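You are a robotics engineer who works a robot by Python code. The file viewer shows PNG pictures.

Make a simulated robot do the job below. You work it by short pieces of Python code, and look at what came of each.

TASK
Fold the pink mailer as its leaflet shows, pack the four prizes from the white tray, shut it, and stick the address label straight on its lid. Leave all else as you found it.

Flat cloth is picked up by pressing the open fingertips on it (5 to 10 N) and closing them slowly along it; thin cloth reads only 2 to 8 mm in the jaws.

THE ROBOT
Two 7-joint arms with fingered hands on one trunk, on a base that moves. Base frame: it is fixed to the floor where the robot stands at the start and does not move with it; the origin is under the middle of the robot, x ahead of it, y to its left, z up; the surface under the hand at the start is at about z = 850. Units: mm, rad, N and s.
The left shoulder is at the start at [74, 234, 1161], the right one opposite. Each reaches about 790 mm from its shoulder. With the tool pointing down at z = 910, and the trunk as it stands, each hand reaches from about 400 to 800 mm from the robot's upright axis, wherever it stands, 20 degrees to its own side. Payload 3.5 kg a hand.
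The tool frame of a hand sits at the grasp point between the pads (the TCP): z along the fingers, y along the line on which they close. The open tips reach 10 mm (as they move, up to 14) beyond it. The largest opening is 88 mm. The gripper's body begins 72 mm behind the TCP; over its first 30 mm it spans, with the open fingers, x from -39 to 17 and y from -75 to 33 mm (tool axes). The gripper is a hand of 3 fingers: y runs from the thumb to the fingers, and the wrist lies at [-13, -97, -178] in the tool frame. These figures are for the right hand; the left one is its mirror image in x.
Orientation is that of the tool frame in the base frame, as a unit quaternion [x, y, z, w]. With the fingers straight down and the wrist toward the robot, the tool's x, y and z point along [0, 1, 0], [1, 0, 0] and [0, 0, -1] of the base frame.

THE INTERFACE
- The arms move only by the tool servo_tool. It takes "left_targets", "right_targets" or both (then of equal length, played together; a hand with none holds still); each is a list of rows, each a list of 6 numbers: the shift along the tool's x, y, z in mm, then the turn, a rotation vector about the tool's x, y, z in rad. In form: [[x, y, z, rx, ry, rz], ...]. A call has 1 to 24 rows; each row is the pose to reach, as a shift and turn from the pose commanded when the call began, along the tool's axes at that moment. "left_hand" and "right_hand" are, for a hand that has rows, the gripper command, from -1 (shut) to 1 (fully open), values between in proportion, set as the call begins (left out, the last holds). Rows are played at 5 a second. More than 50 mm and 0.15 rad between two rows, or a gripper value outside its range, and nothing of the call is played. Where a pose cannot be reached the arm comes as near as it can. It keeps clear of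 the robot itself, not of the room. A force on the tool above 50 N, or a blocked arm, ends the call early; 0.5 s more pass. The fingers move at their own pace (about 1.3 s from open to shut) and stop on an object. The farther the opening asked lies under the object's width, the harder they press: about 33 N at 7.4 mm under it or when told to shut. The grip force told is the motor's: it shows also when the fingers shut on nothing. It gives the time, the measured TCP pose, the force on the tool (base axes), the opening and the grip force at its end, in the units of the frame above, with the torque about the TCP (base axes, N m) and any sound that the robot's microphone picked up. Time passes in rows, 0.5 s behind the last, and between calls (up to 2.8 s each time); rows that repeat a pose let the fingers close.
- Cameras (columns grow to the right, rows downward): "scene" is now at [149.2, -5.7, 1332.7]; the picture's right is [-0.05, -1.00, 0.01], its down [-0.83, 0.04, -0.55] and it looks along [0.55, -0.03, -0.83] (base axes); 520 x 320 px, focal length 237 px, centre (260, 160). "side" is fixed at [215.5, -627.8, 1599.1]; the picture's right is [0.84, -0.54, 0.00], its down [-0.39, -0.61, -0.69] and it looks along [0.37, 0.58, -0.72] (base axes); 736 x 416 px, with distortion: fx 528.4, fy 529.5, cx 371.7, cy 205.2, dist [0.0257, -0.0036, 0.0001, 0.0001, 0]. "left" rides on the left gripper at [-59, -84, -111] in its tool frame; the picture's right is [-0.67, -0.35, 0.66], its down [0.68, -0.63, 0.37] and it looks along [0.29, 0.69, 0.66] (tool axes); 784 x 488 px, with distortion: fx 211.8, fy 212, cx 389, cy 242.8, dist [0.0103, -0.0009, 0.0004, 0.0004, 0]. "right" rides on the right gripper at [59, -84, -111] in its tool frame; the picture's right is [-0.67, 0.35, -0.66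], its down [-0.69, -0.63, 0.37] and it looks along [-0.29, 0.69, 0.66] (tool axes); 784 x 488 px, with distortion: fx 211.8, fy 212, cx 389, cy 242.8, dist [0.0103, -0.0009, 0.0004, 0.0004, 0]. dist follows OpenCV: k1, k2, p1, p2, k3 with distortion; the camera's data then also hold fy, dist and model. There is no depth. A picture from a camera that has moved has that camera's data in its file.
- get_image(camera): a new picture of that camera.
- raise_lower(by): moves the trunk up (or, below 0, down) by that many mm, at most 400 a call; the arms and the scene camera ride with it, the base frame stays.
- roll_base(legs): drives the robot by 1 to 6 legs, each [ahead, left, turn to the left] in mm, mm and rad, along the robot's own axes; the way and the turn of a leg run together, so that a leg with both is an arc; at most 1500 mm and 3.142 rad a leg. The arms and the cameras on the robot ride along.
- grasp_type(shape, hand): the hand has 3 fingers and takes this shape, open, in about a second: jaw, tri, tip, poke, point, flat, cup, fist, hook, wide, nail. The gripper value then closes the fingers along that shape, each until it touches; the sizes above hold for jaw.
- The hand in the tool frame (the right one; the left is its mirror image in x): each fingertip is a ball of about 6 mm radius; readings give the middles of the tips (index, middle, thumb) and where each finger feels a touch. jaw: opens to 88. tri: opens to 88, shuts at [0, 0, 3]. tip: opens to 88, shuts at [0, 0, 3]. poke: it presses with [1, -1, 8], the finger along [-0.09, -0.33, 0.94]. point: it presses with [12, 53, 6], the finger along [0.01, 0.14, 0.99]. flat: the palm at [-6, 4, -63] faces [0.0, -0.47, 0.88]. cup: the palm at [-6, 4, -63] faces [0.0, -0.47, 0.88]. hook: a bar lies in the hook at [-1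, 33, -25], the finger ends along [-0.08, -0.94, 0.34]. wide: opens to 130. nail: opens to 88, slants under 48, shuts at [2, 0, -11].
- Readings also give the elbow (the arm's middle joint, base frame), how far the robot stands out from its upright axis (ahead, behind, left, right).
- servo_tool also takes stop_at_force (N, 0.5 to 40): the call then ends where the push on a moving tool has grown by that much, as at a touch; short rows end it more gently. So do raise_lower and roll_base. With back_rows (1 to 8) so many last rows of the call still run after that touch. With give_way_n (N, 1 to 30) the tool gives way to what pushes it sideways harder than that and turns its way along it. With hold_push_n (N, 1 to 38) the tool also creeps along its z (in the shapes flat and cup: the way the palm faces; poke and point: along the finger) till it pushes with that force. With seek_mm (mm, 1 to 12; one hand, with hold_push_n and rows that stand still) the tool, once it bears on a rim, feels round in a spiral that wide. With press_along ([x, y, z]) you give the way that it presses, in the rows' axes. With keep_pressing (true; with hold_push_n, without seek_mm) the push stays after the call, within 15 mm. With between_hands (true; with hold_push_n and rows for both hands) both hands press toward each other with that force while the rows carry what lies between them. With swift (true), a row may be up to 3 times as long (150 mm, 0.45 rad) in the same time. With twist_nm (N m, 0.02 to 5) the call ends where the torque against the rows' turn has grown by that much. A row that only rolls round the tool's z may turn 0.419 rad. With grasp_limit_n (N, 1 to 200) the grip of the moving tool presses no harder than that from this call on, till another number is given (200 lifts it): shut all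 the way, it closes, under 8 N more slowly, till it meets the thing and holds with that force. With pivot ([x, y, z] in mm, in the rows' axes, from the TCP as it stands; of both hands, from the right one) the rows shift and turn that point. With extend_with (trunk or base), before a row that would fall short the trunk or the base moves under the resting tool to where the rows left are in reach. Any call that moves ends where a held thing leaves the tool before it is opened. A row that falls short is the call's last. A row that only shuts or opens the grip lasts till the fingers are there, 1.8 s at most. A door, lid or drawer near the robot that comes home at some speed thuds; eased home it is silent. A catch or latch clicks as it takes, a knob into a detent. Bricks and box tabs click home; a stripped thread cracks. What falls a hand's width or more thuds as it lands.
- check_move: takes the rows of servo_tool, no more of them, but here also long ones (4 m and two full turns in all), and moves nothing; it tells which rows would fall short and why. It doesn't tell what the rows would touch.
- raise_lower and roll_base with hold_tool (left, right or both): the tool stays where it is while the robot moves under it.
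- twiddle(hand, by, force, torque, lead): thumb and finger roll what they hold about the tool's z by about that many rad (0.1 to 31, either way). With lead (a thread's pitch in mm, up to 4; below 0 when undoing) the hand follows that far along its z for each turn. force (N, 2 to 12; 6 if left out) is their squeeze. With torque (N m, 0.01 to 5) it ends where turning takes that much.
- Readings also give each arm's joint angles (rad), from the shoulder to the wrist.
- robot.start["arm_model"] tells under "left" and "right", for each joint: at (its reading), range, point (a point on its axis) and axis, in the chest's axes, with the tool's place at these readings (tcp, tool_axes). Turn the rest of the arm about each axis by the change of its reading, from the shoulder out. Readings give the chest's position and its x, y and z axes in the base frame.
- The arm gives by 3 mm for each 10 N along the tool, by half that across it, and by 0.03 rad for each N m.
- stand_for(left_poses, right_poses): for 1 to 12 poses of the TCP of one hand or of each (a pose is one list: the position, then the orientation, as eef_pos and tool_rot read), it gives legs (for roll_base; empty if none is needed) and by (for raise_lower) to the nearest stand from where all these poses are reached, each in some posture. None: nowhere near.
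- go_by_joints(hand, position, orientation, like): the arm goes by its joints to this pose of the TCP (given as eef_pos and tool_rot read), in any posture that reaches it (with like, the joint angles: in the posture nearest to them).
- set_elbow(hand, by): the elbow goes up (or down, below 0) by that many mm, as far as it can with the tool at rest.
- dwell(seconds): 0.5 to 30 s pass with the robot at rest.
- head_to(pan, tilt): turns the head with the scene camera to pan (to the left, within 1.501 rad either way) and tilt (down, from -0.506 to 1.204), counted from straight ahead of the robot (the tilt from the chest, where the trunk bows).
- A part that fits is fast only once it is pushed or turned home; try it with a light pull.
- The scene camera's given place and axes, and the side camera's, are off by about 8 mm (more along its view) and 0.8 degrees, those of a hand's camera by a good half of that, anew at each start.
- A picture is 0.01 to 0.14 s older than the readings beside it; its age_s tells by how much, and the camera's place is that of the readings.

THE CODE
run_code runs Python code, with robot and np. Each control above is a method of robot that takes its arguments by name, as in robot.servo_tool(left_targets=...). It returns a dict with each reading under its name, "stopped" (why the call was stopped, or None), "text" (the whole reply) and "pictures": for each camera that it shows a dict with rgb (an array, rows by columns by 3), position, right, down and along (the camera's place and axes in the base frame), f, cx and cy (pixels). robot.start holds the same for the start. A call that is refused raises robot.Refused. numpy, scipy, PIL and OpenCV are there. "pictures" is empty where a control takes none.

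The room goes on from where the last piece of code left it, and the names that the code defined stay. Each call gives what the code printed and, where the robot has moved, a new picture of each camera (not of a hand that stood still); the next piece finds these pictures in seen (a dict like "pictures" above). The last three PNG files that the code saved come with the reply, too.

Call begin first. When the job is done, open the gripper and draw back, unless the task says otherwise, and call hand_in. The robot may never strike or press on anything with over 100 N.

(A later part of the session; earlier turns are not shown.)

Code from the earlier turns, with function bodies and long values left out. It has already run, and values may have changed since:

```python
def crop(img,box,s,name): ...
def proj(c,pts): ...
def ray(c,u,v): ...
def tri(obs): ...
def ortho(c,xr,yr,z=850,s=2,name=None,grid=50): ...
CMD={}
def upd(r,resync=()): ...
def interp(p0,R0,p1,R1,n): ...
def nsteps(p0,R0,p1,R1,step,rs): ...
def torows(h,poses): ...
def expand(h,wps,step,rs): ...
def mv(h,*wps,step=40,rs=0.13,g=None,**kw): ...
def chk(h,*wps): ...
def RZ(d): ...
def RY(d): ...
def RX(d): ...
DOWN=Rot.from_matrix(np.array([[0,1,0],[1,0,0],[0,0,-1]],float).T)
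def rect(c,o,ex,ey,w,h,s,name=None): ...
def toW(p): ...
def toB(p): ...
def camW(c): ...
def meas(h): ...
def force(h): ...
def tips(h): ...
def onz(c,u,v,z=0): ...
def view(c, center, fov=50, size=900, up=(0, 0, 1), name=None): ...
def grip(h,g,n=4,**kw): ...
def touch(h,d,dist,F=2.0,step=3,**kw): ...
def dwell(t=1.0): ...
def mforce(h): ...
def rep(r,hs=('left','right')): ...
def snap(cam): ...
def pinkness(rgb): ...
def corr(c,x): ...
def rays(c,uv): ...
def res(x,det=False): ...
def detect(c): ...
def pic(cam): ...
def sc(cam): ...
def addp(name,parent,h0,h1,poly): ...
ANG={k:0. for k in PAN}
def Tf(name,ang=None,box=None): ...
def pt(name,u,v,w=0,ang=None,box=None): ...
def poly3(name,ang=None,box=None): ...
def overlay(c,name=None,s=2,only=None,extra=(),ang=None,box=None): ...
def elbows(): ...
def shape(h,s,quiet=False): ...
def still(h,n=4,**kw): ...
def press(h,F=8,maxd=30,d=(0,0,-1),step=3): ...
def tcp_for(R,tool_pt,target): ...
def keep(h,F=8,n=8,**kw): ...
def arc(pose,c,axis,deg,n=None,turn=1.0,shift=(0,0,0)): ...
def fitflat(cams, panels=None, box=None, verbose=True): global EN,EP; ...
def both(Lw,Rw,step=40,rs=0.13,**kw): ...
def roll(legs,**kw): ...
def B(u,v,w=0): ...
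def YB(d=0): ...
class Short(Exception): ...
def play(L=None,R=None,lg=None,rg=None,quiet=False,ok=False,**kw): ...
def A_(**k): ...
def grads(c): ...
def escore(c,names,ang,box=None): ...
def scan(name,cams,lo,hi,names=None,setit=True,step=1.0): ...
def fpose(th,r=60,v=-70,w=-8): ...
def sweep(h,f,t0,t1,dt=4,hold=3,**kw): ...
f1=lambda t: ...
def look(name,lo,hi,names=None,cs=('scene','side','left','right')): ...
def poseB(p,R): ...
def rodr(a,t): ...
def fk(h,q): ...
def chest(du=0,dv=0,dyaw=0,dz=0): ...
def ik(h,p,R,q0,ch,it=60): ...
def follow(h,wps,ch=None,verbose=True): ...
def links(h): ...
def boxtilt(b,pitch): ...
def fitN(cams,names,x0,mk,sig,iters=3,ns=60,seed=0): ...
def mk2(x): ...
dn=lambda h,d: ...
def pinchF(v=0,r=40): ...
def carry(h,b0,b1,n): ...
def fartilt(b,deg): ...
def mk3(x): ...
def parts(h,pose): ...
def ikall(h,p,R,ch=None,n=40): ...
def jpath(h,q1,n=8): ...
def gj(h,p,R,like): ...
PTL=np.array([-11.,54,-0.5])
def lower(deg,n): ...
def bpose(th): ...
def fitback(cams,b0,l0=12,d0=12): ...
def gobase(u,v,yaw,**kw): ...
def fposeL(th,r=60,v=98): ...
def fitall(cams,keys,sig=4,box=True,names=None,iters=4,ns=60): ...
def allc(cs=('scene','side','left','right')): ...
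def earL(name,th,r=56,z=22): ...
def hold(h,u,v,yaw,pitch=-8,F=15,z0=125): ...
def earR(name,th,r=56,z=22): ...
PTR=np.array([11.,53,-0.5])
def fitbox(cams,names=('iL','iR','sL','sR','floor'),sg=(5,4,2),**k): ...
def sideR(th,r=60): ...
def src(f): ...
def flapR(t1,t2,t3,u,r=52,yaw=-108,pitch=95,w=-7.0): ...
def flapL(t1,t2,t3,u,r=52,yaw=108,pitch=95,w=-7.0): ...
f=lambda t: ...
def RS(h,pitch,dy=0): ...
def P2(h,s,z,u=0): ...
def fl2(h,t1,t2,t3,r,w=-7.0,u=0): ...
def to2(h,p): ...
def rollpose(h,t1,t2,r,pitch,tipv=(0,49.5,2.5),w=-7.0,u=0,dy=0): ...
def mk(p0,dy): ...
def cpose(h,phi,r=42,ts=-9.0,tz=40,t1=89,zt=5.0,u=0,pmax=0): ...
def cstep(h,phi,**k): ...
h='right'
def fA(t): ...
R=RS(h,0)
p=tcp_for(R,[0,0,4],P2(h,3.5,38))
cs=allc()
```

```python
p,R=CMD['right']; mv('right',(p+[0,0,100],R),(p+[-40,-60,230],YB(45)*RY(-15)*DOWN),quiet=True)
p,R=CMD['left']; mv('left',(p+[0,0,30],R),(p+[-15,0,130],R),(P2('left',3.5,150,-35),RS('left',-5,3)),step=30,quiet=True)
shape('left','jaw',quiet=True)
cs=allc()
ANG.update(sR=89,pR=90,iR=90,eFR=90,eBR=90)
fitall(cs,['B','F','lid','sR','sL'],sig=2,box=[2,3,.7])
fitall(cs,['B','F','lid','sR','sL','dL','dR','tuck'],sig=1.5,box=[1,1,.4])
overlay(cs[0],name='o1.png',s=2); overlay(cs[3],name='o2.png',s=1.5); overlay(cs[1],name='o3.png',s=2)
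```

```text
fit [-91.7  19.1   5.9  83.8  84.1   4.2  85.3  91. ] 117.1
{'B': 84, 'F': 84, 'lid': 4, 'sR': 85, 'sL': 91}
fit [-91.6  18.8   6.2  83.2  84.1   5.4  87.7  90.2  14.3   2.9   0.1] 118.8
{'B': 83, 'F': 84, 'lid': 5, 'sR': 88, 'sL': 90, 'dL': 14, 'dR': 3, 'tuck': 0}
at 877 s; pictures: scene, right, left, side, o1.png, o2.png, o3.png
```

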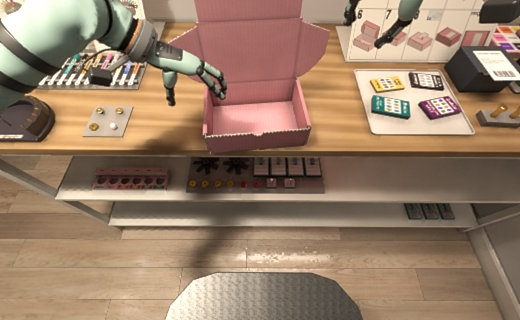

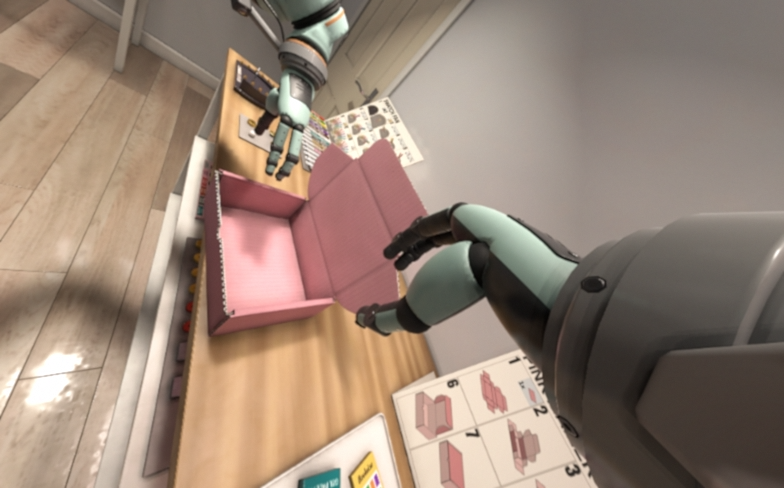

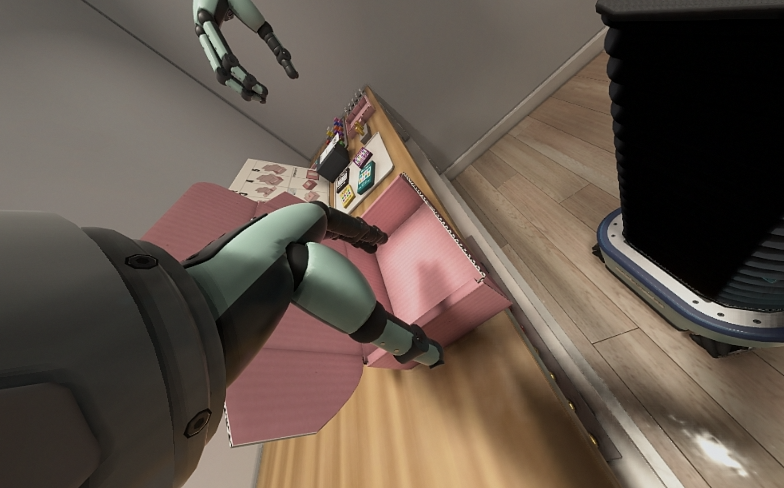

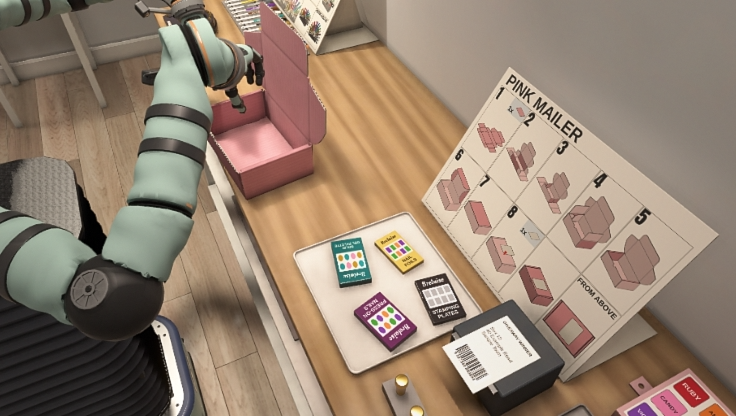

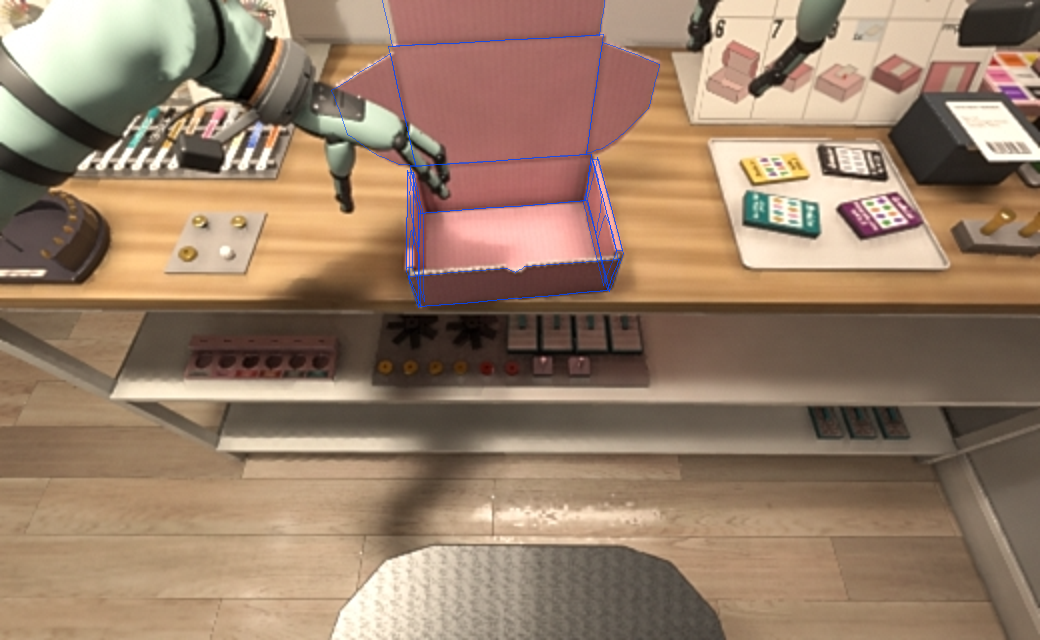

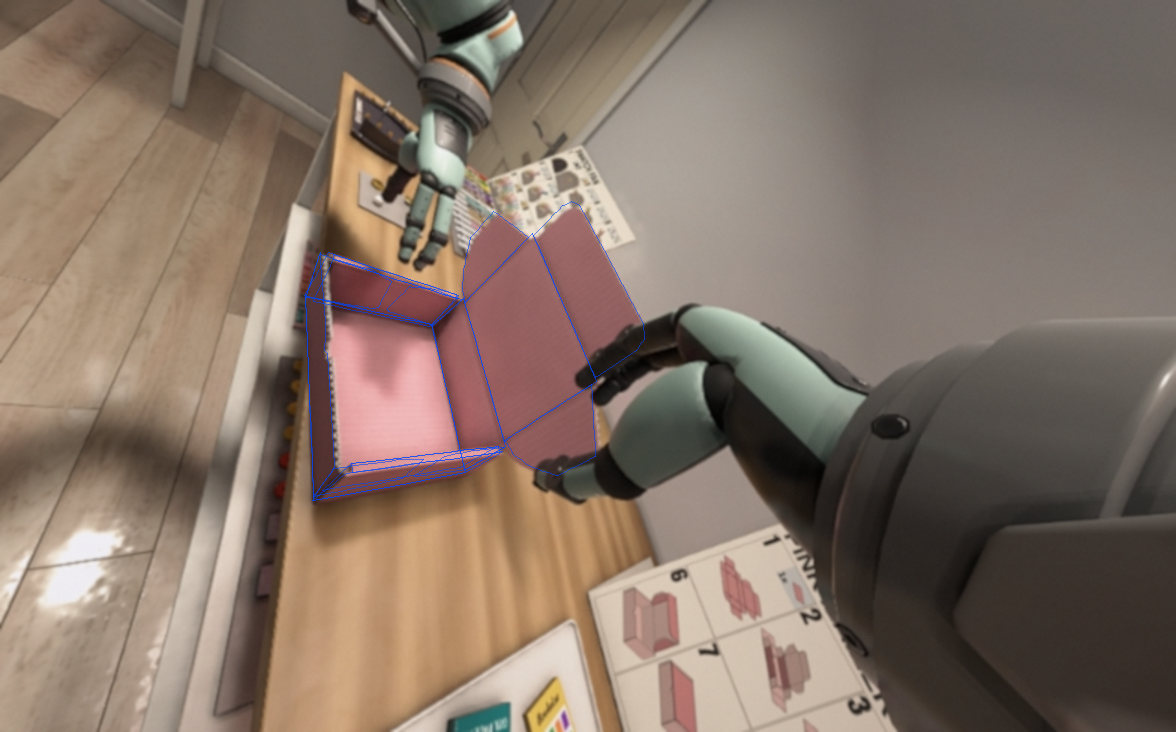

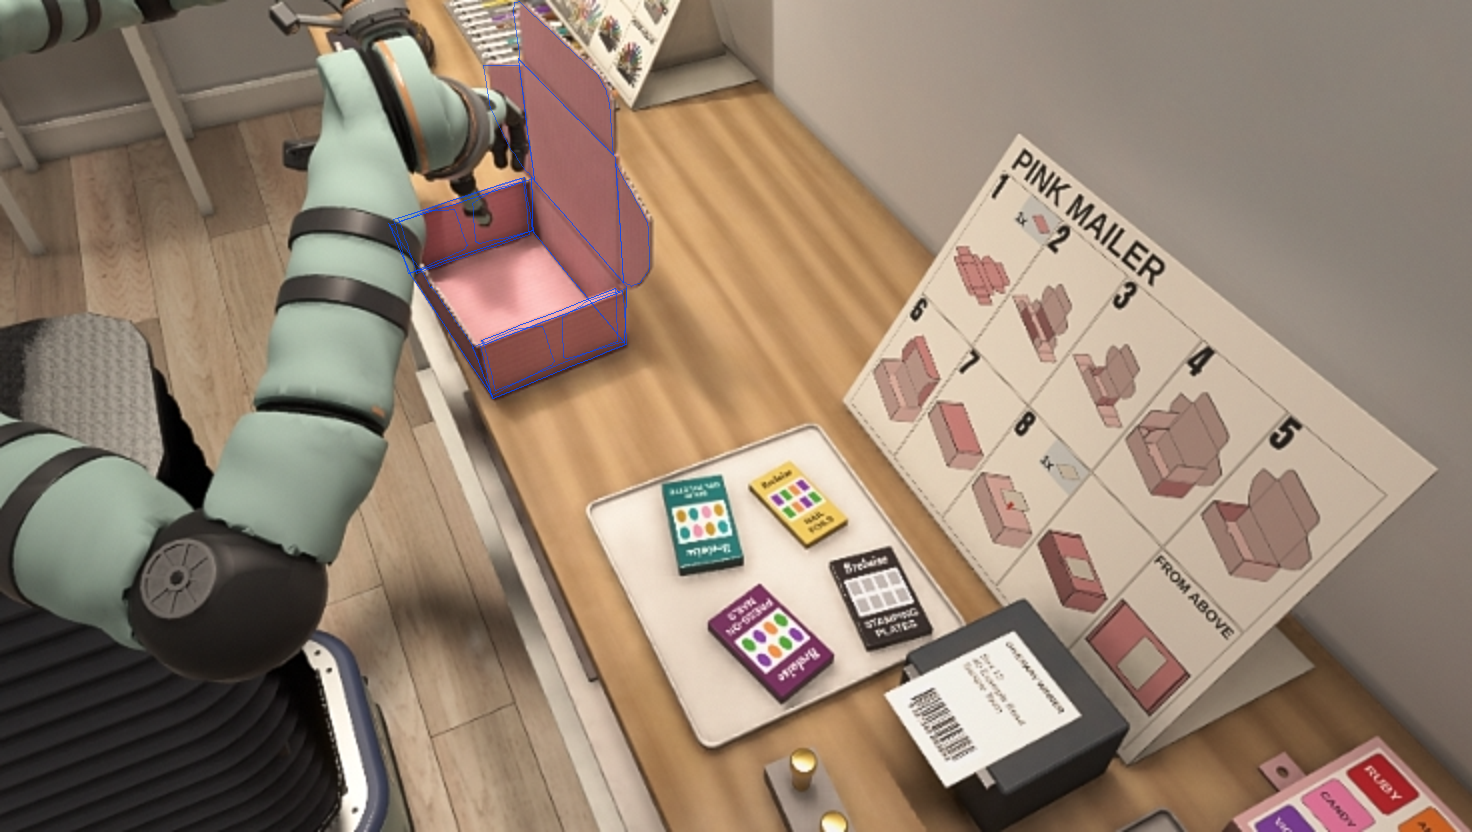

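```python
ANG.update(F=86,sR=89,sL=89,tuck=1.5)
def tuckpose(lam,th,v=-35,r=54,yaw=0,lead=None):
    a=A_(lid=lam,tuck=th); d=ANG['B']-90+lam+th
    lead=np.interp(d,[0,50,90],[12,8,-8]) if lead is None else lead
    R=YB(yaw)*RY(-(d+lead))*DOWN
    return tcp_for(R,[0,0,2],pt('tuck',290+r,v,0,a)),R
KT=[(5,1.5),(2,15),(-4,32),(-14,68),(-20,100),(-22,120)]
def ft(t): 
    k=np.arange(len(KT)); return tuckpose(np.interp(t,k,[a for a,b in KT]),np.interp(t,k,[b for a,b in KT]))
p,R=ft(0)
wps=[(p+[-60,0,70],R),(p+[0,0,50],R)]+[ft(t) for t in range(len(KT))]
follow('right',wps)
for w in wps[2:]: print(w[0].round(),parts('right',w))
```

```text
r err 0 q [1.9, 0.7, -1.05, 1.6, 1.66, -1.87, 1.76] elbow [-269. -295.  409.] wrist [-190.  -33.  497.]
  r err 0 q [1.83, 0.61, -1.03, 1.36, 1.51, -1.73, 1.53] elbow [-259. -273.  384.] wrist [-130.  -33.  477.]
  r err 0 q [1.75, 0.61, -1.07, 1.44, 1.42, -1.67, 1.58] elbow [-255. -282.  357.] wrist [-130.  -33.  427.]
  r err 0 q [1.7, 0.66, -1.1, 1.6, 1.21, -1.63, 1.7] elbow [-257. -300.  347.] wrist [-157.  -36.  401.]
  r err 0 q [1.64, 0.68, -1.14, 1.71, 0.96, -1.59, 1.81] elbow [-258. -310.  331.] wrist [-173.  -38.  367.]
  r err 0 q [1.48, 0.66, -1.26, 1.81, 0.3, -1.58, 2.08] elbow [-262. -319.  278.] wrist [-195.  -40.  266.]
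  r err 0 q [1.37, 0.59, -1.38, 1.7, -0.15, -1.62, 2.31] elbow [-268. -311.  234.] wrist [-191.  -40.  180.]
  r err 0 q [1.3, 0.52, -1.43, 1.54, -0.42, -1.68, 2.49] elbow [-274. -297.  205.] wrist [-178.  -39.  123.]
[ -1.  -7. 272.] {'cam': array([-112.,   41.,  364.]), 'flange': array([-82., -25., 391.]), 'wrist': array([-130.,  -34.,  427.]), 'knuckle': array([ 17.,  -5., 349.])}
[ -4.  -7. 271.] {'cam': array([-128.,   39.,  344.]), 'flange': array([-104.,  -28.,  374.]), 'wrist': array([-157.,  -37.,  401.]), 'knuckle': array([  1.,  -6., 349.])}
[  1.  -6. 266.] {'cam': array([-135.,   38.,  317.]), 'flange': array([-116.,  -29.,  350.]), 'wrist': array([-173.,  -38.,  367.]), 'knuckle': array([ -8.,  -7., 344.])}
[  4.  -6. 245.] {'cam': array([-141.,   38.,  239.]), 'flange': array([-136.,  -31.,  274.]), 'wrist': array([-195.,  -41.,  266.]), 'knuckle': array([-35., -10., 312.])}
[  5.  -6. 217.] {'cam': array([-132.,   39.,  172.]), 'flange': array([-137.,  -31.,  204.]), 'wrist': array([-191.,  -40.,  180.]), 'knuckle': array([-52., -12., 271.])}
[  7.  -6. 198.] {'cam': array([-118.,   40.,  128.]), 'flange': array([-130.,  -31.,  157.]), 'wrist': array([-178.,  -39.,  123.]), 'knuckle': array([-59., -13., 239.])}
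at 877 s; pictures: none, as the robot has not moved
```

```python
def tuckpose(lam,th,v=-35,r=54,yaw=0,lead=None):
    a=A_(lid=lam,tuck=th); d=ANG['B']-90+lam+th
    lead=np.interp(d,[0,50,90],[12,5,-13]) if lead is None else lead
    R=YB(yaw)*RY(-(d+lead))*DOWN
    return tcp_for(R,[0,0,2],pt('tuck',290+r,v,0,a)),R
def wallhold(h,u=-35,z=55,pitch=-5,F=18):
    R=RS(h,pitch)
    mv(h,(tcp_for(R,[0,0,3],P2(h,4,120,u)),R),g=-0.1,quiet=True)
    mv(h,(tcp_for(R,[0,0,3],P2(h,4,z,u)),R),step=20,quiet=True)
    grip(h,-1,n=5,grasp_limit_n=F,quiet=True)
    p,R=CMD[h]; return mv(h,*[(p+[0,0,-2],R)]*3)
wallhold('left')
p,R=ft(0)
mv('right',(p+[-90,-20,70],R),(p+[-5,0,50],R),g=0.0,quiet=True)
mv('right',(p,R),step=12,stop_at_force=2)
cs=allc()
view(cs[3],p,fov=50,size=700,name='v1.png')
view(cs[1],p,fov=14,size=700,name='v2.png')
```

```text
L p [-139.5  125.3   54.9] err [-0.9 -0.8  0.5] dR 0.003 F [0.5 0.3 2.7] gap 4.4 gf 18.1 tips [[-143, 117, 52], [-130, 118, 52], [-141, 133, 52]]
  | left_touch: [[-3.8, 4.9, 2.7], [8.2, 4.9, 2.3], [0.2, -3.9, 3.3]]
R p [ -0.6  -5.7 272.5] err [0.7 1.  0.1] dR 0.010 F [-0.4  0.6  0.4] gap 42.5 gf 0.0 tips [[27, 2, 275], [27, -11, 274], [-28, -8, 264]]
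  | left_touch: [[-4.5, 4.0, 2.6], [7.8, 4.6, 2.6], [0.0, -4.9, 2.7]]
at 887 s; pictures: scene, right, left, side, v1.png, v2.png
```

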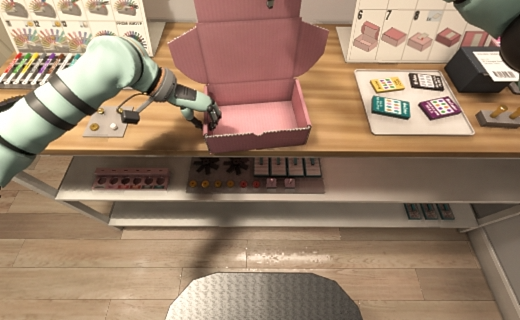

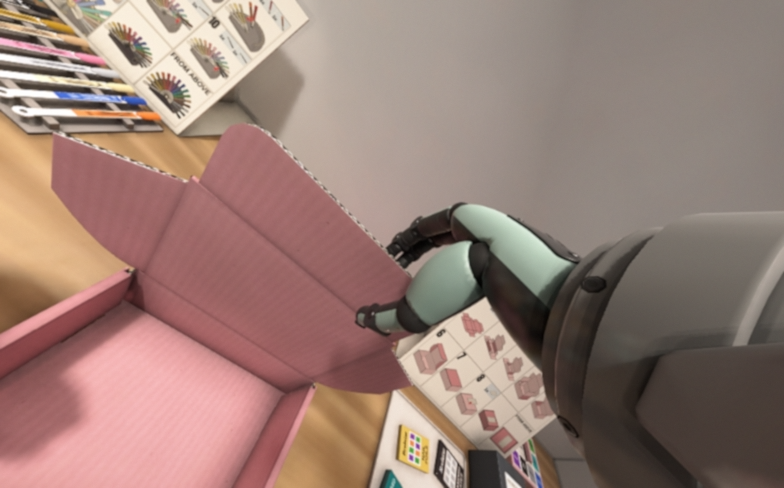

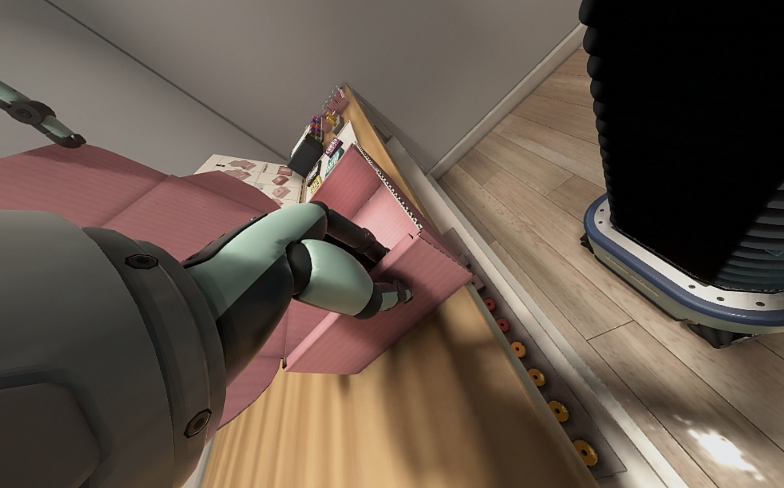

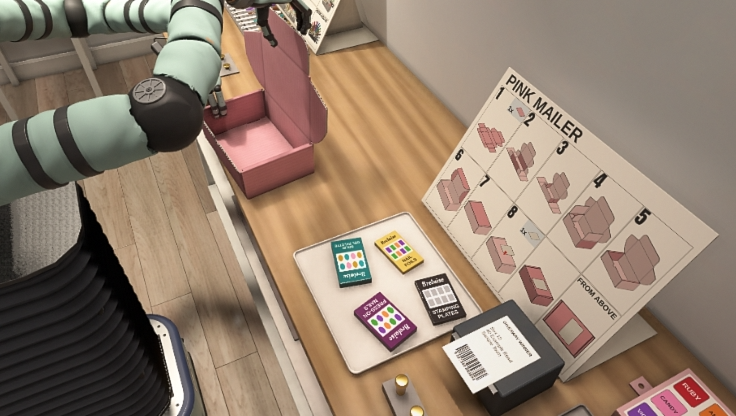

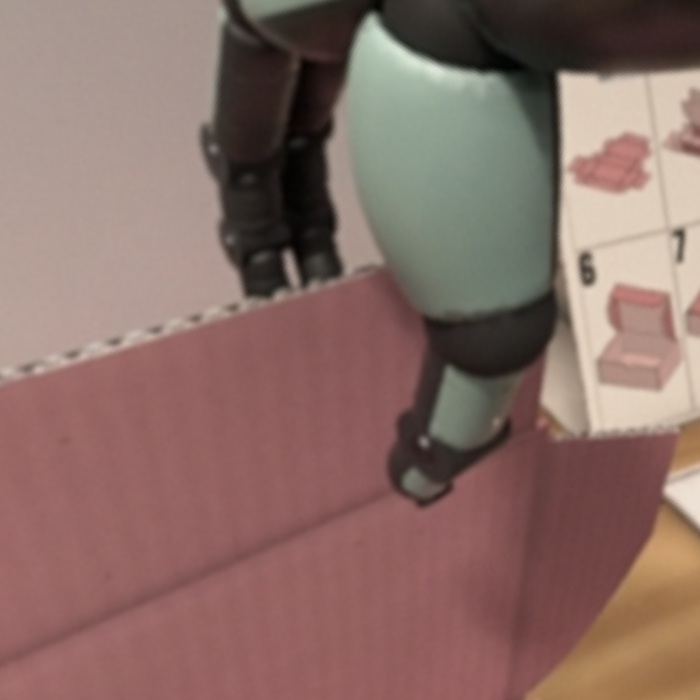

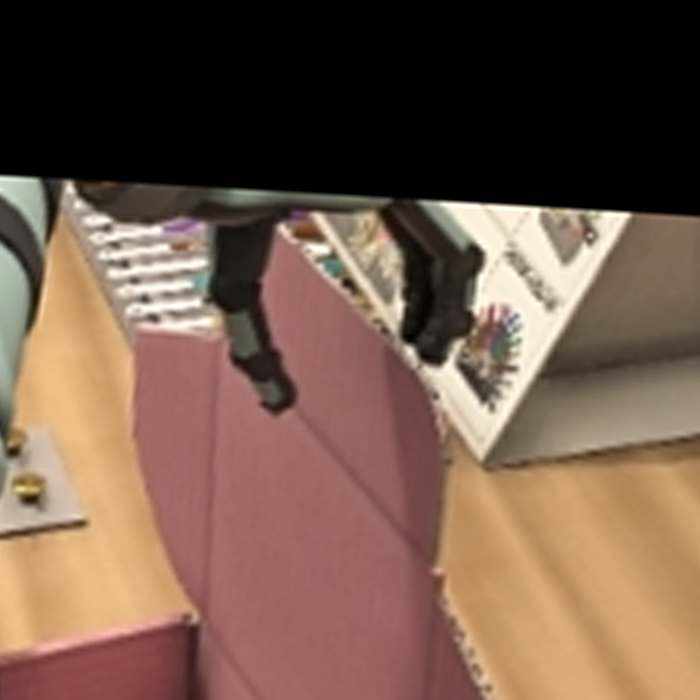

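```python
overlay(cs[3],name='o2.png',s=1.5,only=['tuck','lid'])
h='right'
grip(h,-1,n=5,grasp_limit_n=30)
sweep(h,ft,0,3,dt=0.2)
cs=allc()
ANG.update(lid=-14,tuck=68)
fitall(cs,['B','lid','tuck'],sig=[1.5,4,6],box=[1.5,1.5,.8])
overlay(cs[0],name='o1.png',s=2); overlay(cs[2],name='o3.png',s=1.5)
```

```text
R p [ -0.6  -5.9 272.5] err [0.4 0.4 0.1] dR 0.006 F [ 0.1 -0.1  0.1] gap 0.0 gf 30.1 tips [[4, 0, 271], [5, -14, 269], [-4, -6, 269]]
  | left_touch: [[-4.0, 5.8, 2.4], [8.4, 5.3, 2.9], [-0.2, -4.9, 2.8]] | right_touch: [[5.4, 2.1, 2.0], [-8.7, 2.4, 3.5], [-0.1, -1.2, 3.4]]
R p [  3.1  -7.  247.1] err [-1.  -0.9  2.1] dR 0.010 F [0.2 1.1 9.7] gap 0.0 gf 29.7 tips [[8, -1, 250], [11, -15, 251], [2, -7, 245]]
  | left_touch: [[-2.9, 4.9, 2.8], [7.7, 4.6, 3.2], [-0.1, -4.9, 3.0]] | right_touch: [[6.1, 4.6, 3.1], [-9.9, 4.3, 4.4], [-0.1, 0.6, 1.8]]
fit [-90.2  20.5   6.   83.4 -12.1  66. ] 90.9
{'B': 83, 'lid': -12, 'tuck': 66}
at 894 s; pictures: scene, right, side, o2.png, o1.png, o3.png
```

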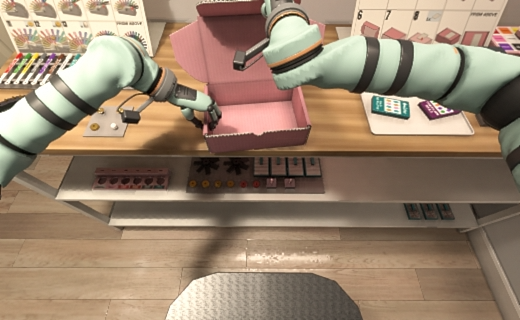

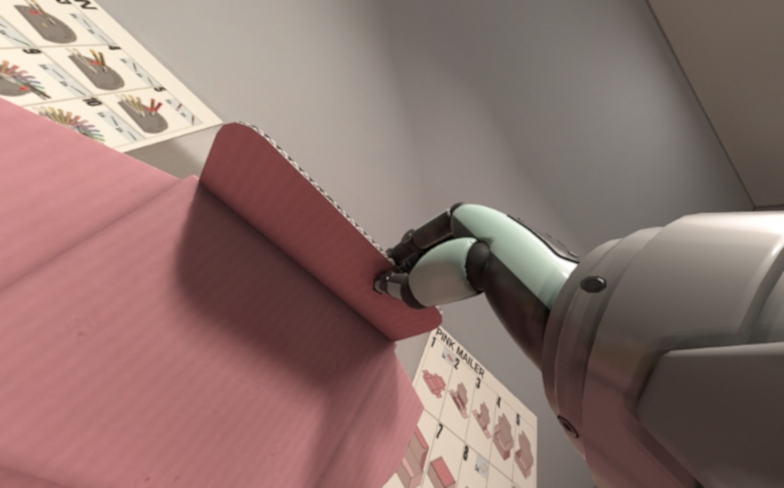

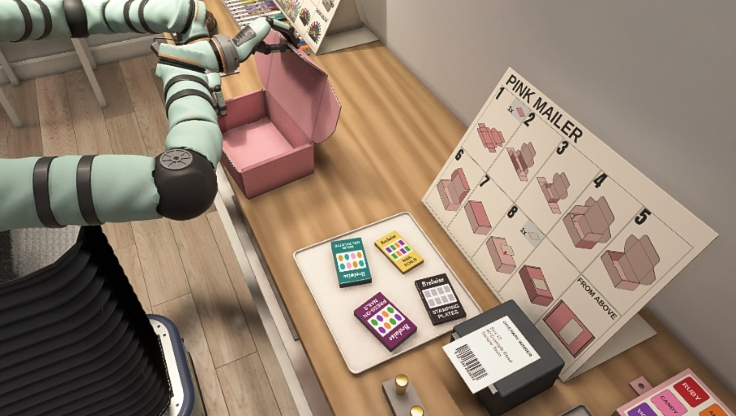

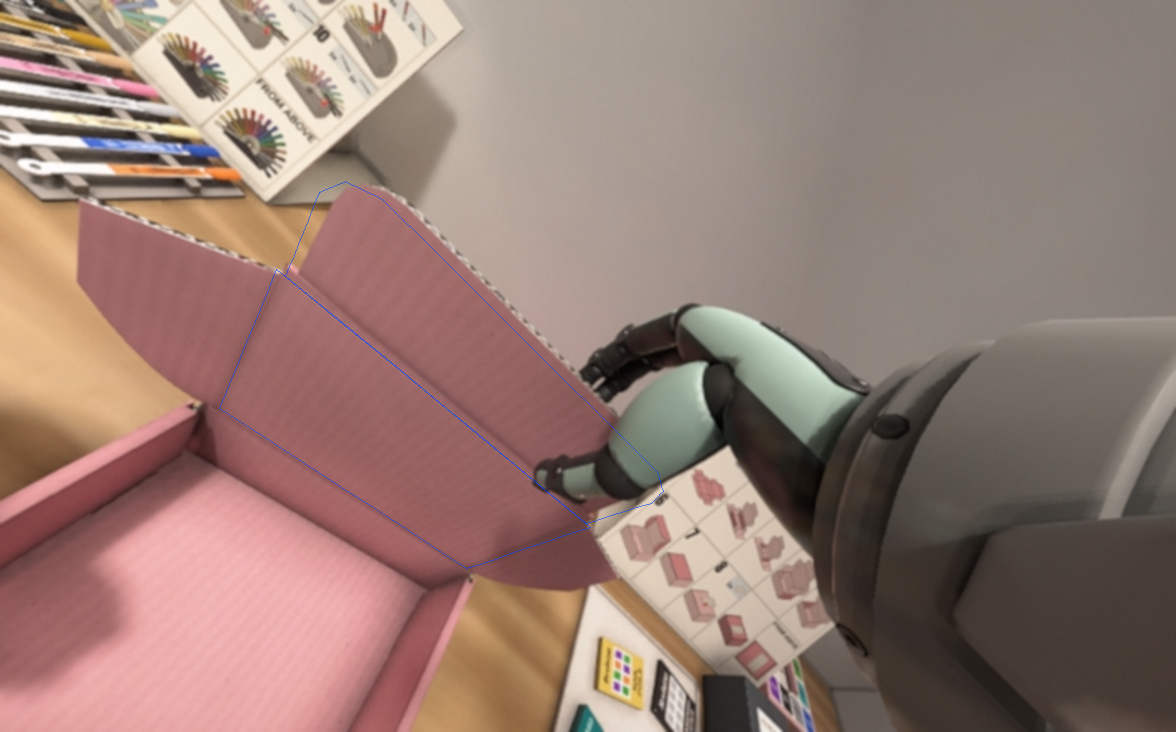

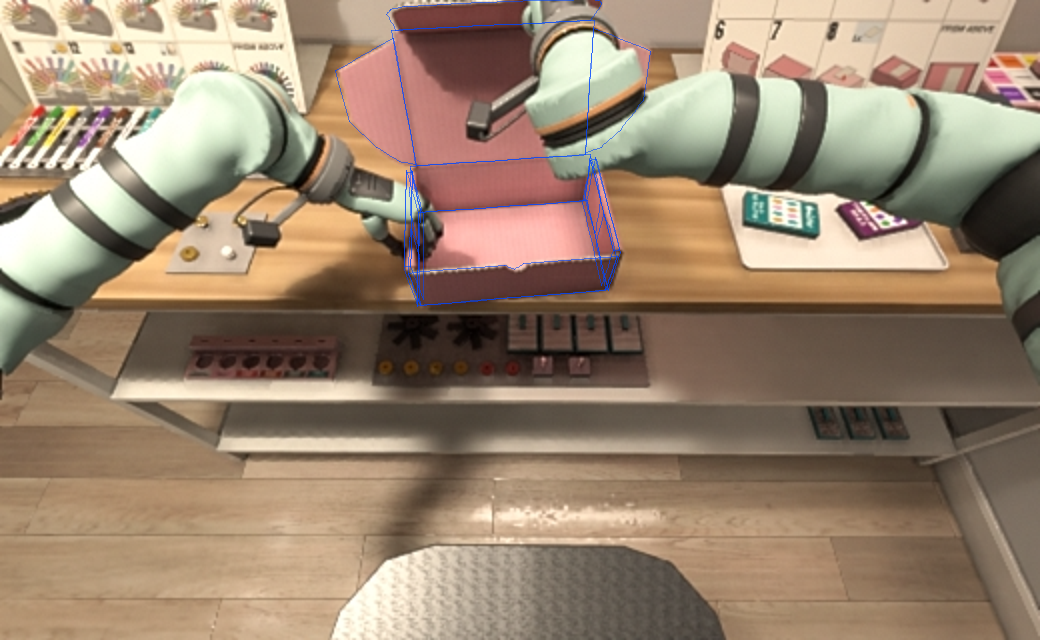

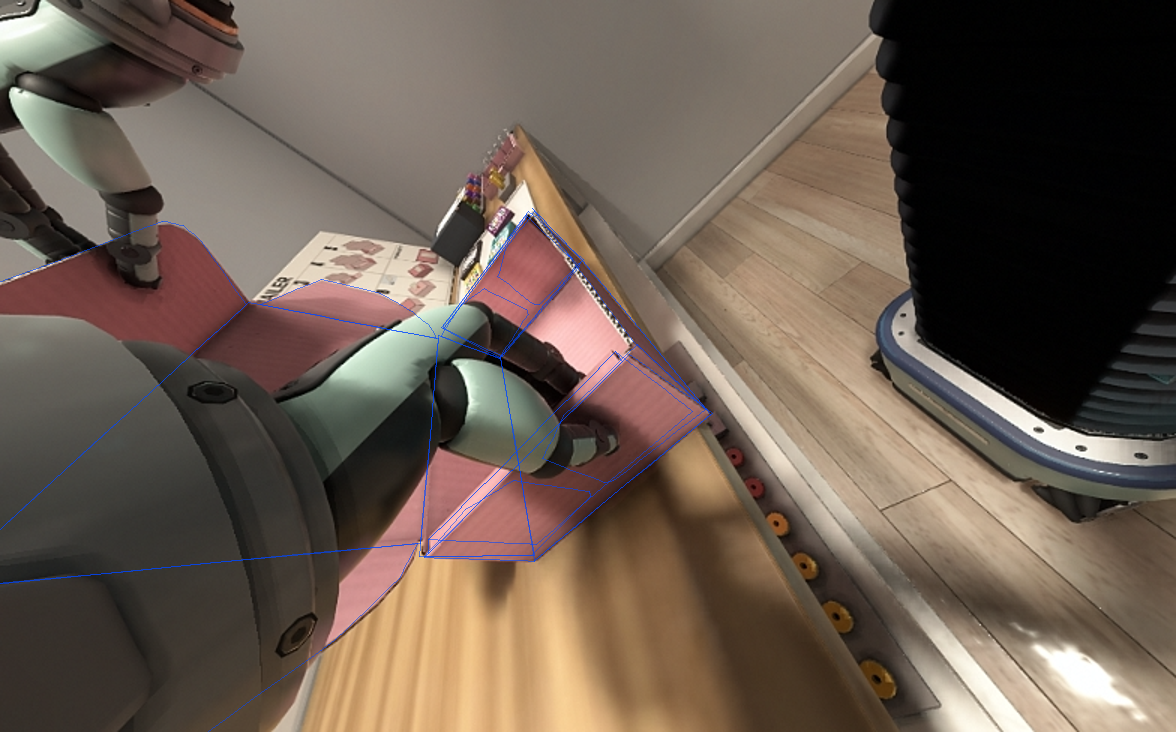

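```python
sweep(h,ft,3.1,4.95,dt=0.15)
cs=allc()
ANG.update(lid=-21,tuck=117)
fitall(cs,['lid','tuck'],sig=[3,4],box=False,names=['lid','tuck','dL','dR'])
mv(h,tuckpose(-15,100),tuckpose(-8,86),step=5,rs=.06)
grip(h,-0.2,n=4)
p,R=CMD[h]; mv(h,(p+R.apply([0,0,-45]),R),step=10,quiet=True)
cs=allc()
ANG.update(lid=-8,tuck=86)
fitall(cs,['B','lid','tuck'],sig=[1.5,4,5],box=[1.,1.,.5])
overlay(cs[0],name='o1.png',s=2); overlay(cs[2],name='o3.png',s=1.5); overlay(cs[1],name='o2.png',s=2)
```

```text
R p [  6.9  -5.3 201.8] err [-0.9 -0.8  2.7] dR 0.017 F [ 0.9 -1.9  8.7] gap 0.0 gf 30.0 tips [[11, -1, 206], [12, -14, 206], [7, -6, 196]]
  | left_touch: [[-4.9, 4.4, 3.0], [7.7, 5.8, 3.7], [0.7, -5.0, 2.8]] | right_touch: [[3.6, 1.9, 3.0], [-11.0, 2.4, 5.7], [0.4, -0.7, 1.3]]
fit [-90.2  20.5   6.  -19.6 117.9] 105.3
{'lid': -20, 'tuck': 118}
R p [-20.9  -7.8 228.6] err [ 0.5 -0.3 -1.3] dR 0.007 F [ 1.  -1.3  1.4] gap 0.0 gf 30.0 tips [[-18, -3, 232], [-15, -16, 232], [-21, -8, 223]]
  | left_touch: [[-4.4, 4.9, 2.5], [10.0, 5.4, 2.3], [0.3, -5.2, 3.1]] | right_touch: [[4.1, 1.4, 2.9], [-9.5, 1.8, 3.5], [-0.1, -1.6, 2.8]]
R p [-20.2  -7.1 229. ] err [ 1.1  0.5 -0.9] dR 0.007 F [ 0.1 -0.4  0.3] gap 33.8 gf 0.1 tips [[-7, -1, 250], [-8, -15, 249], [-27, -7, 205]]
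  | left_touch: [[-3.6, 4.6, 2.5], [9.3, 5.2, 2.9], [1.4, -5.3, 3.1]]
fit [-87.6  20.7   7.   82.8  -4.4  82.6] 83.9
{'B': 83, 'lid': -4, 'tuck': 83}
at 903 s; pictures: scene, right, side, o1.png, o3.png, o2.png
```

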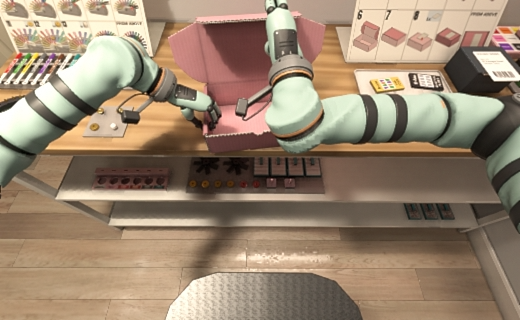

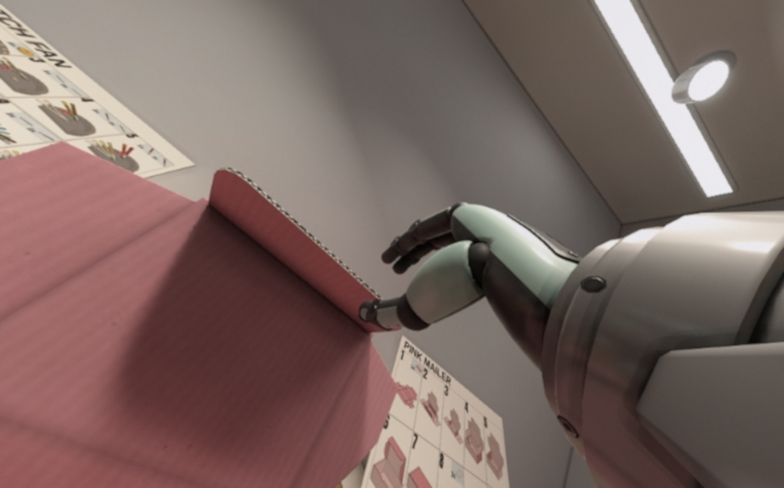

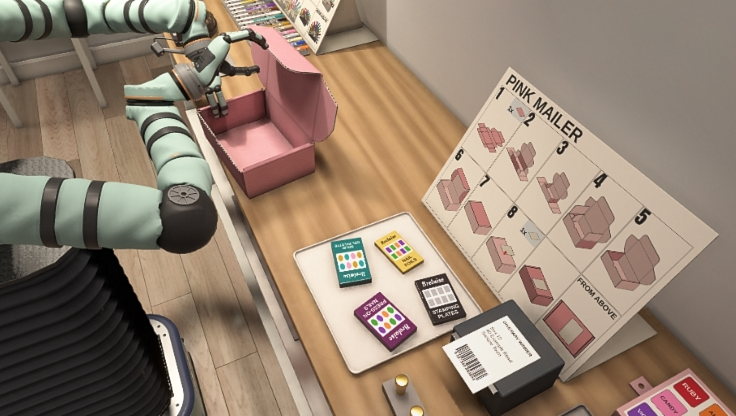

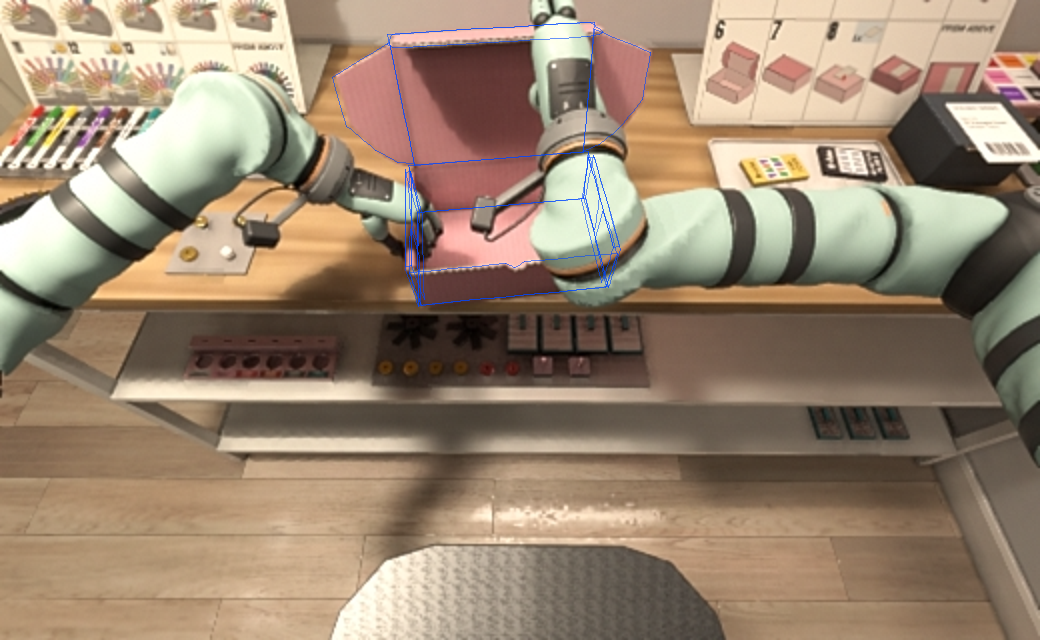

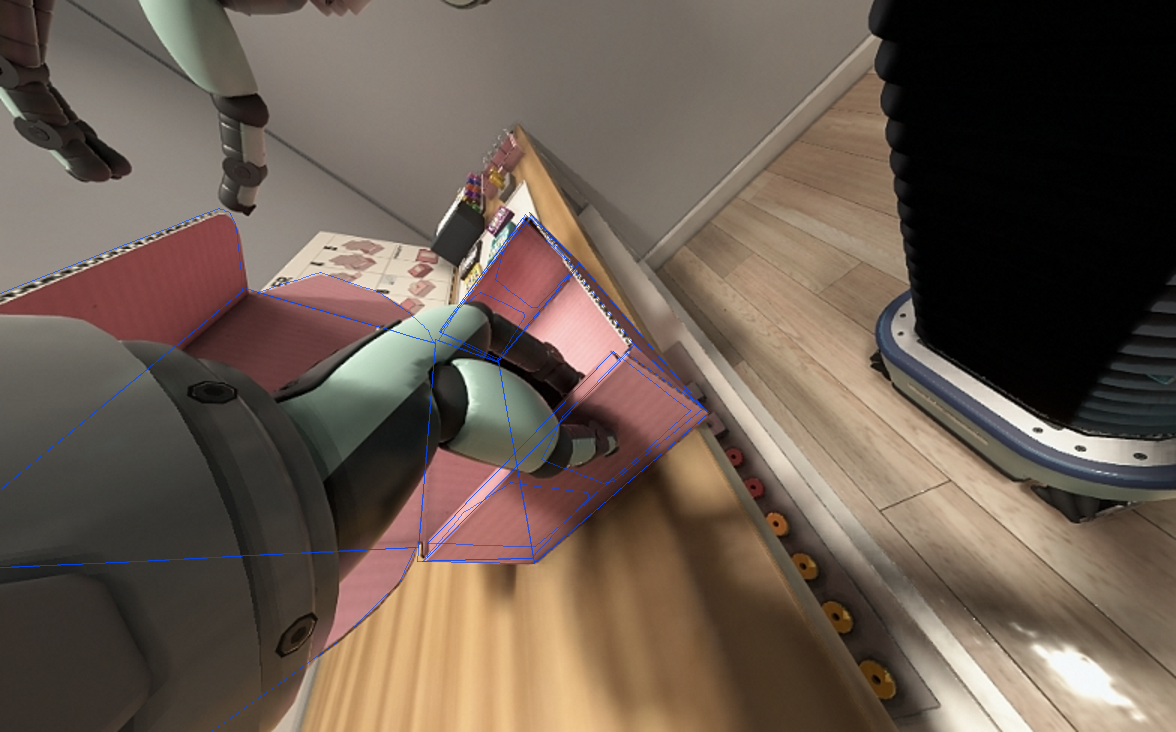

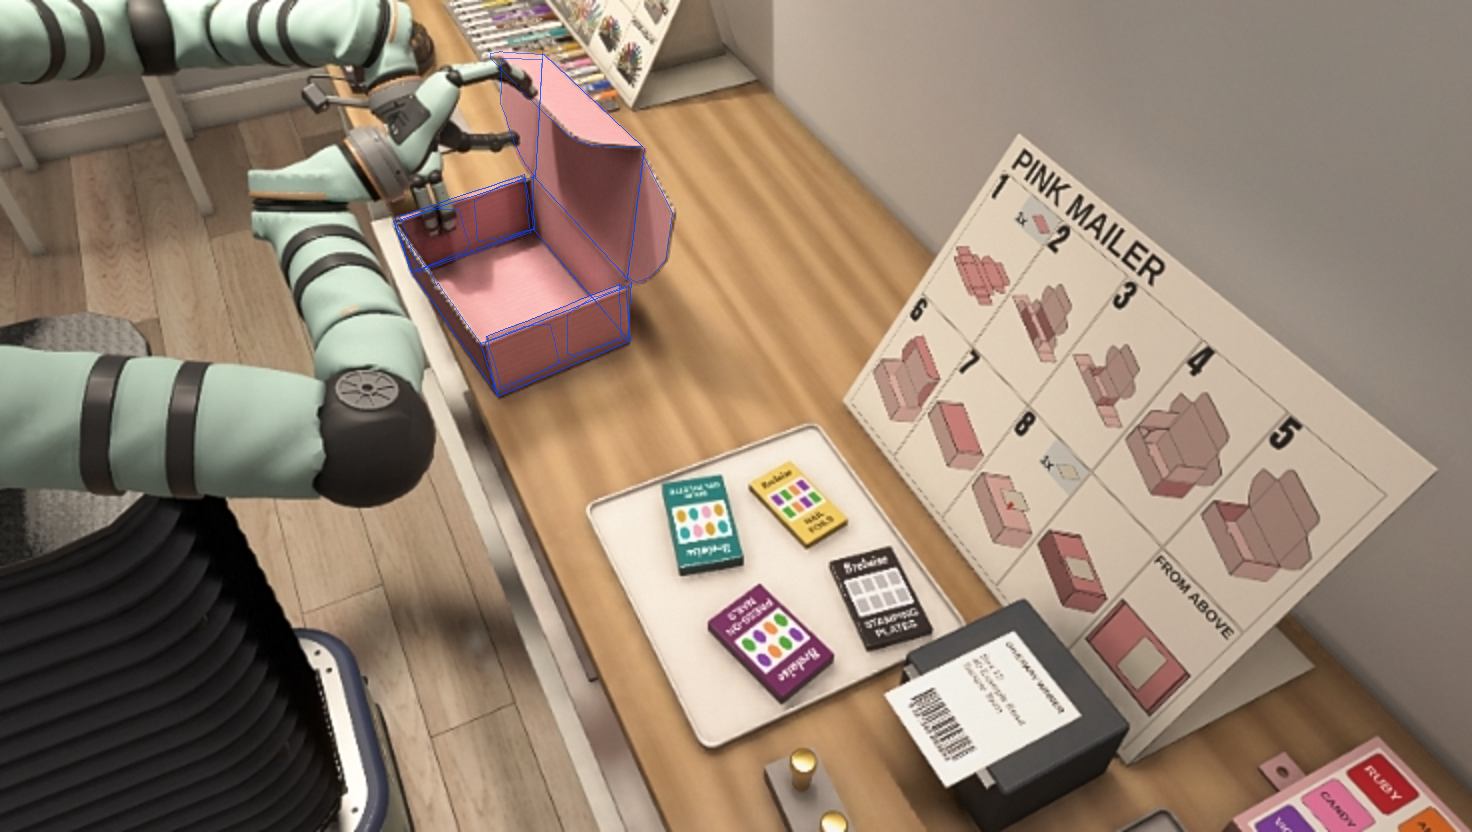

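```python
grip('left',0,n=4,quiet=True)
p,R=CMD['left']; mv('left',(p+[0,0,110],R),quiet=True)
shape('left','poke',quiet=True)
p,R=CMD['right']; mv('right',(p+[-20,-100,30],YB(15)*RY(-55)*DOWN),([-70,-250,240],YB(65)*RY(-35)*DOWN),quiet=True)
shape('right','point',quiet=True)
gobase(-545,0,0,hold_tool='both')
cs=allc()
fitall(cs,['B','lid','tuck','dL','dR'],sig=[1.5,2,2,2,2],box=[1.5,1.5,.5])
def dustpose(h,th,lam,hh=45,r=45,w=-7.0,yaw=72,pitch=-38):
    sg=1 if h=='left' else -1; nm='dL' if h=='left' else 'dR'
    R=YB(-sg*yaw)*RY(pitch)*DOWN
    return tcp_for(R,PTL if h=='left' else PTR,pt(nm,146.5+hh,sg*(105+r),w,A_(**{nm:th,'lid':lam}))),R
lam0=ANG['lid']
def fd(h,th,th0=3,**k):
    lam=lam0+16*min(max(th-th0,0)/30,1)*np.cos(np.radians(th))+(4 if th>60 else 0)*min((th-60)/30,1)
    return dustpose(h,th,lam,**k)
h='right'
p,R=fd(h,3,w=-18)
wps=[(p+[0,-70,30],R),(p,R)]+[fd(h,t) for t in (30,60,90,120)]
follow(h,wps)
for w in wps: print(w[0].round(),parts(h,w))
```

```text
base [-545.6    0.9] -0.5 None
fit [-88.6  19.1   7.2  82.2  -4.2  80.   12.6   4.8] 120.3
{'B': 82, 'lid': -4, 'tuck': 80, 'dL': 13, 'dR': 5}
  r err 0 q [1.19, 1.07, -1.18, 1.05, -0.59, 1.34, 1.05] elbow [-260. -443.  258.] wrist [  18. -415.  191.]
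  r err 0 q [1.17, 0.97, -1.18, 1.13, -0.55, 1.12, 1.13] elbow [-247. -423.  237.] wrist [  19. -345.  161.]
  r err 0 q [1.1, 1.11, -1.16, 1.4, -0.51, 0.98, 1.19] elbow [-276. -456.  244.] wrist [ -23. -346.  165.]
  r err 0 q [1.08, 1.14, -1.15, 1.51, -0.49, 0.89, 1.23] elbow [-284. -464.  246.] wrist [ -40. -335.  168.]
  r err 0 q [1.09, 1.14, -1.16, 1.58, -0.48, 0.8, 1.28] elbow [-282. -462.  247.] wrist [ -49. -314.  171.]
  r err 0 q [1.13, 1.08, -1.18, 1.57, -0.49, 0.75, 1.33] elbow [-269. -450.  247.] wrist [ -42. -289.  175.]
[  41. -230.  111.] {'cam': array([ -42., -351.,  146.]), 'flange': array([  27., -356.,  180.]), 'wrist': array([  19., -415.,  191.]), 'knuckle': array([  38., -247.,  187.])}
[  41. -160.   81.] {'cam': array([ -42., -281.,  116.]), 'flange': array([  27., -286.,  150.]), 'wrist': array([  19., -345.,  161.]), 'knuckle': array([  38., -177.,  157.])}
[  -0. -162.   85.] {'cam': array([ -84., -283.,  120.]), 'flange': array([ -14., -288.,  154.]), 'wrist': array([ -23., -347.,  165.]), 'knuckle': array([  -4., -179.,  161.])}
[ -18. -150.   87.] {'cam': array([-101., -271.,  123.]), 'flange': array([ -31., -276.,  157.]), 'wrist': array([ -40., -335.,  168.]), 'knuckle': array([ -21., -167.,  163.])}
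[ -26. -129.   91.] {'cam': array([-109., -250.,  126.]), 'flange': array([ -40., -256.,  160.]), 'wrist': array([ -48., -314.,  171.]), 'knuckle': array([ -30., -146.,  167.])}
[ -19. -105.   95.] {'cam': array([-103., -226.,  131.]), 'flange': array([ -33., -231.,  164.]), 'wrist': array([ -41., -290.,  175.]), 'knuckle': array([ -23., -122.,  171.])}
at 916 s; pictures: scene, right, left, side
```

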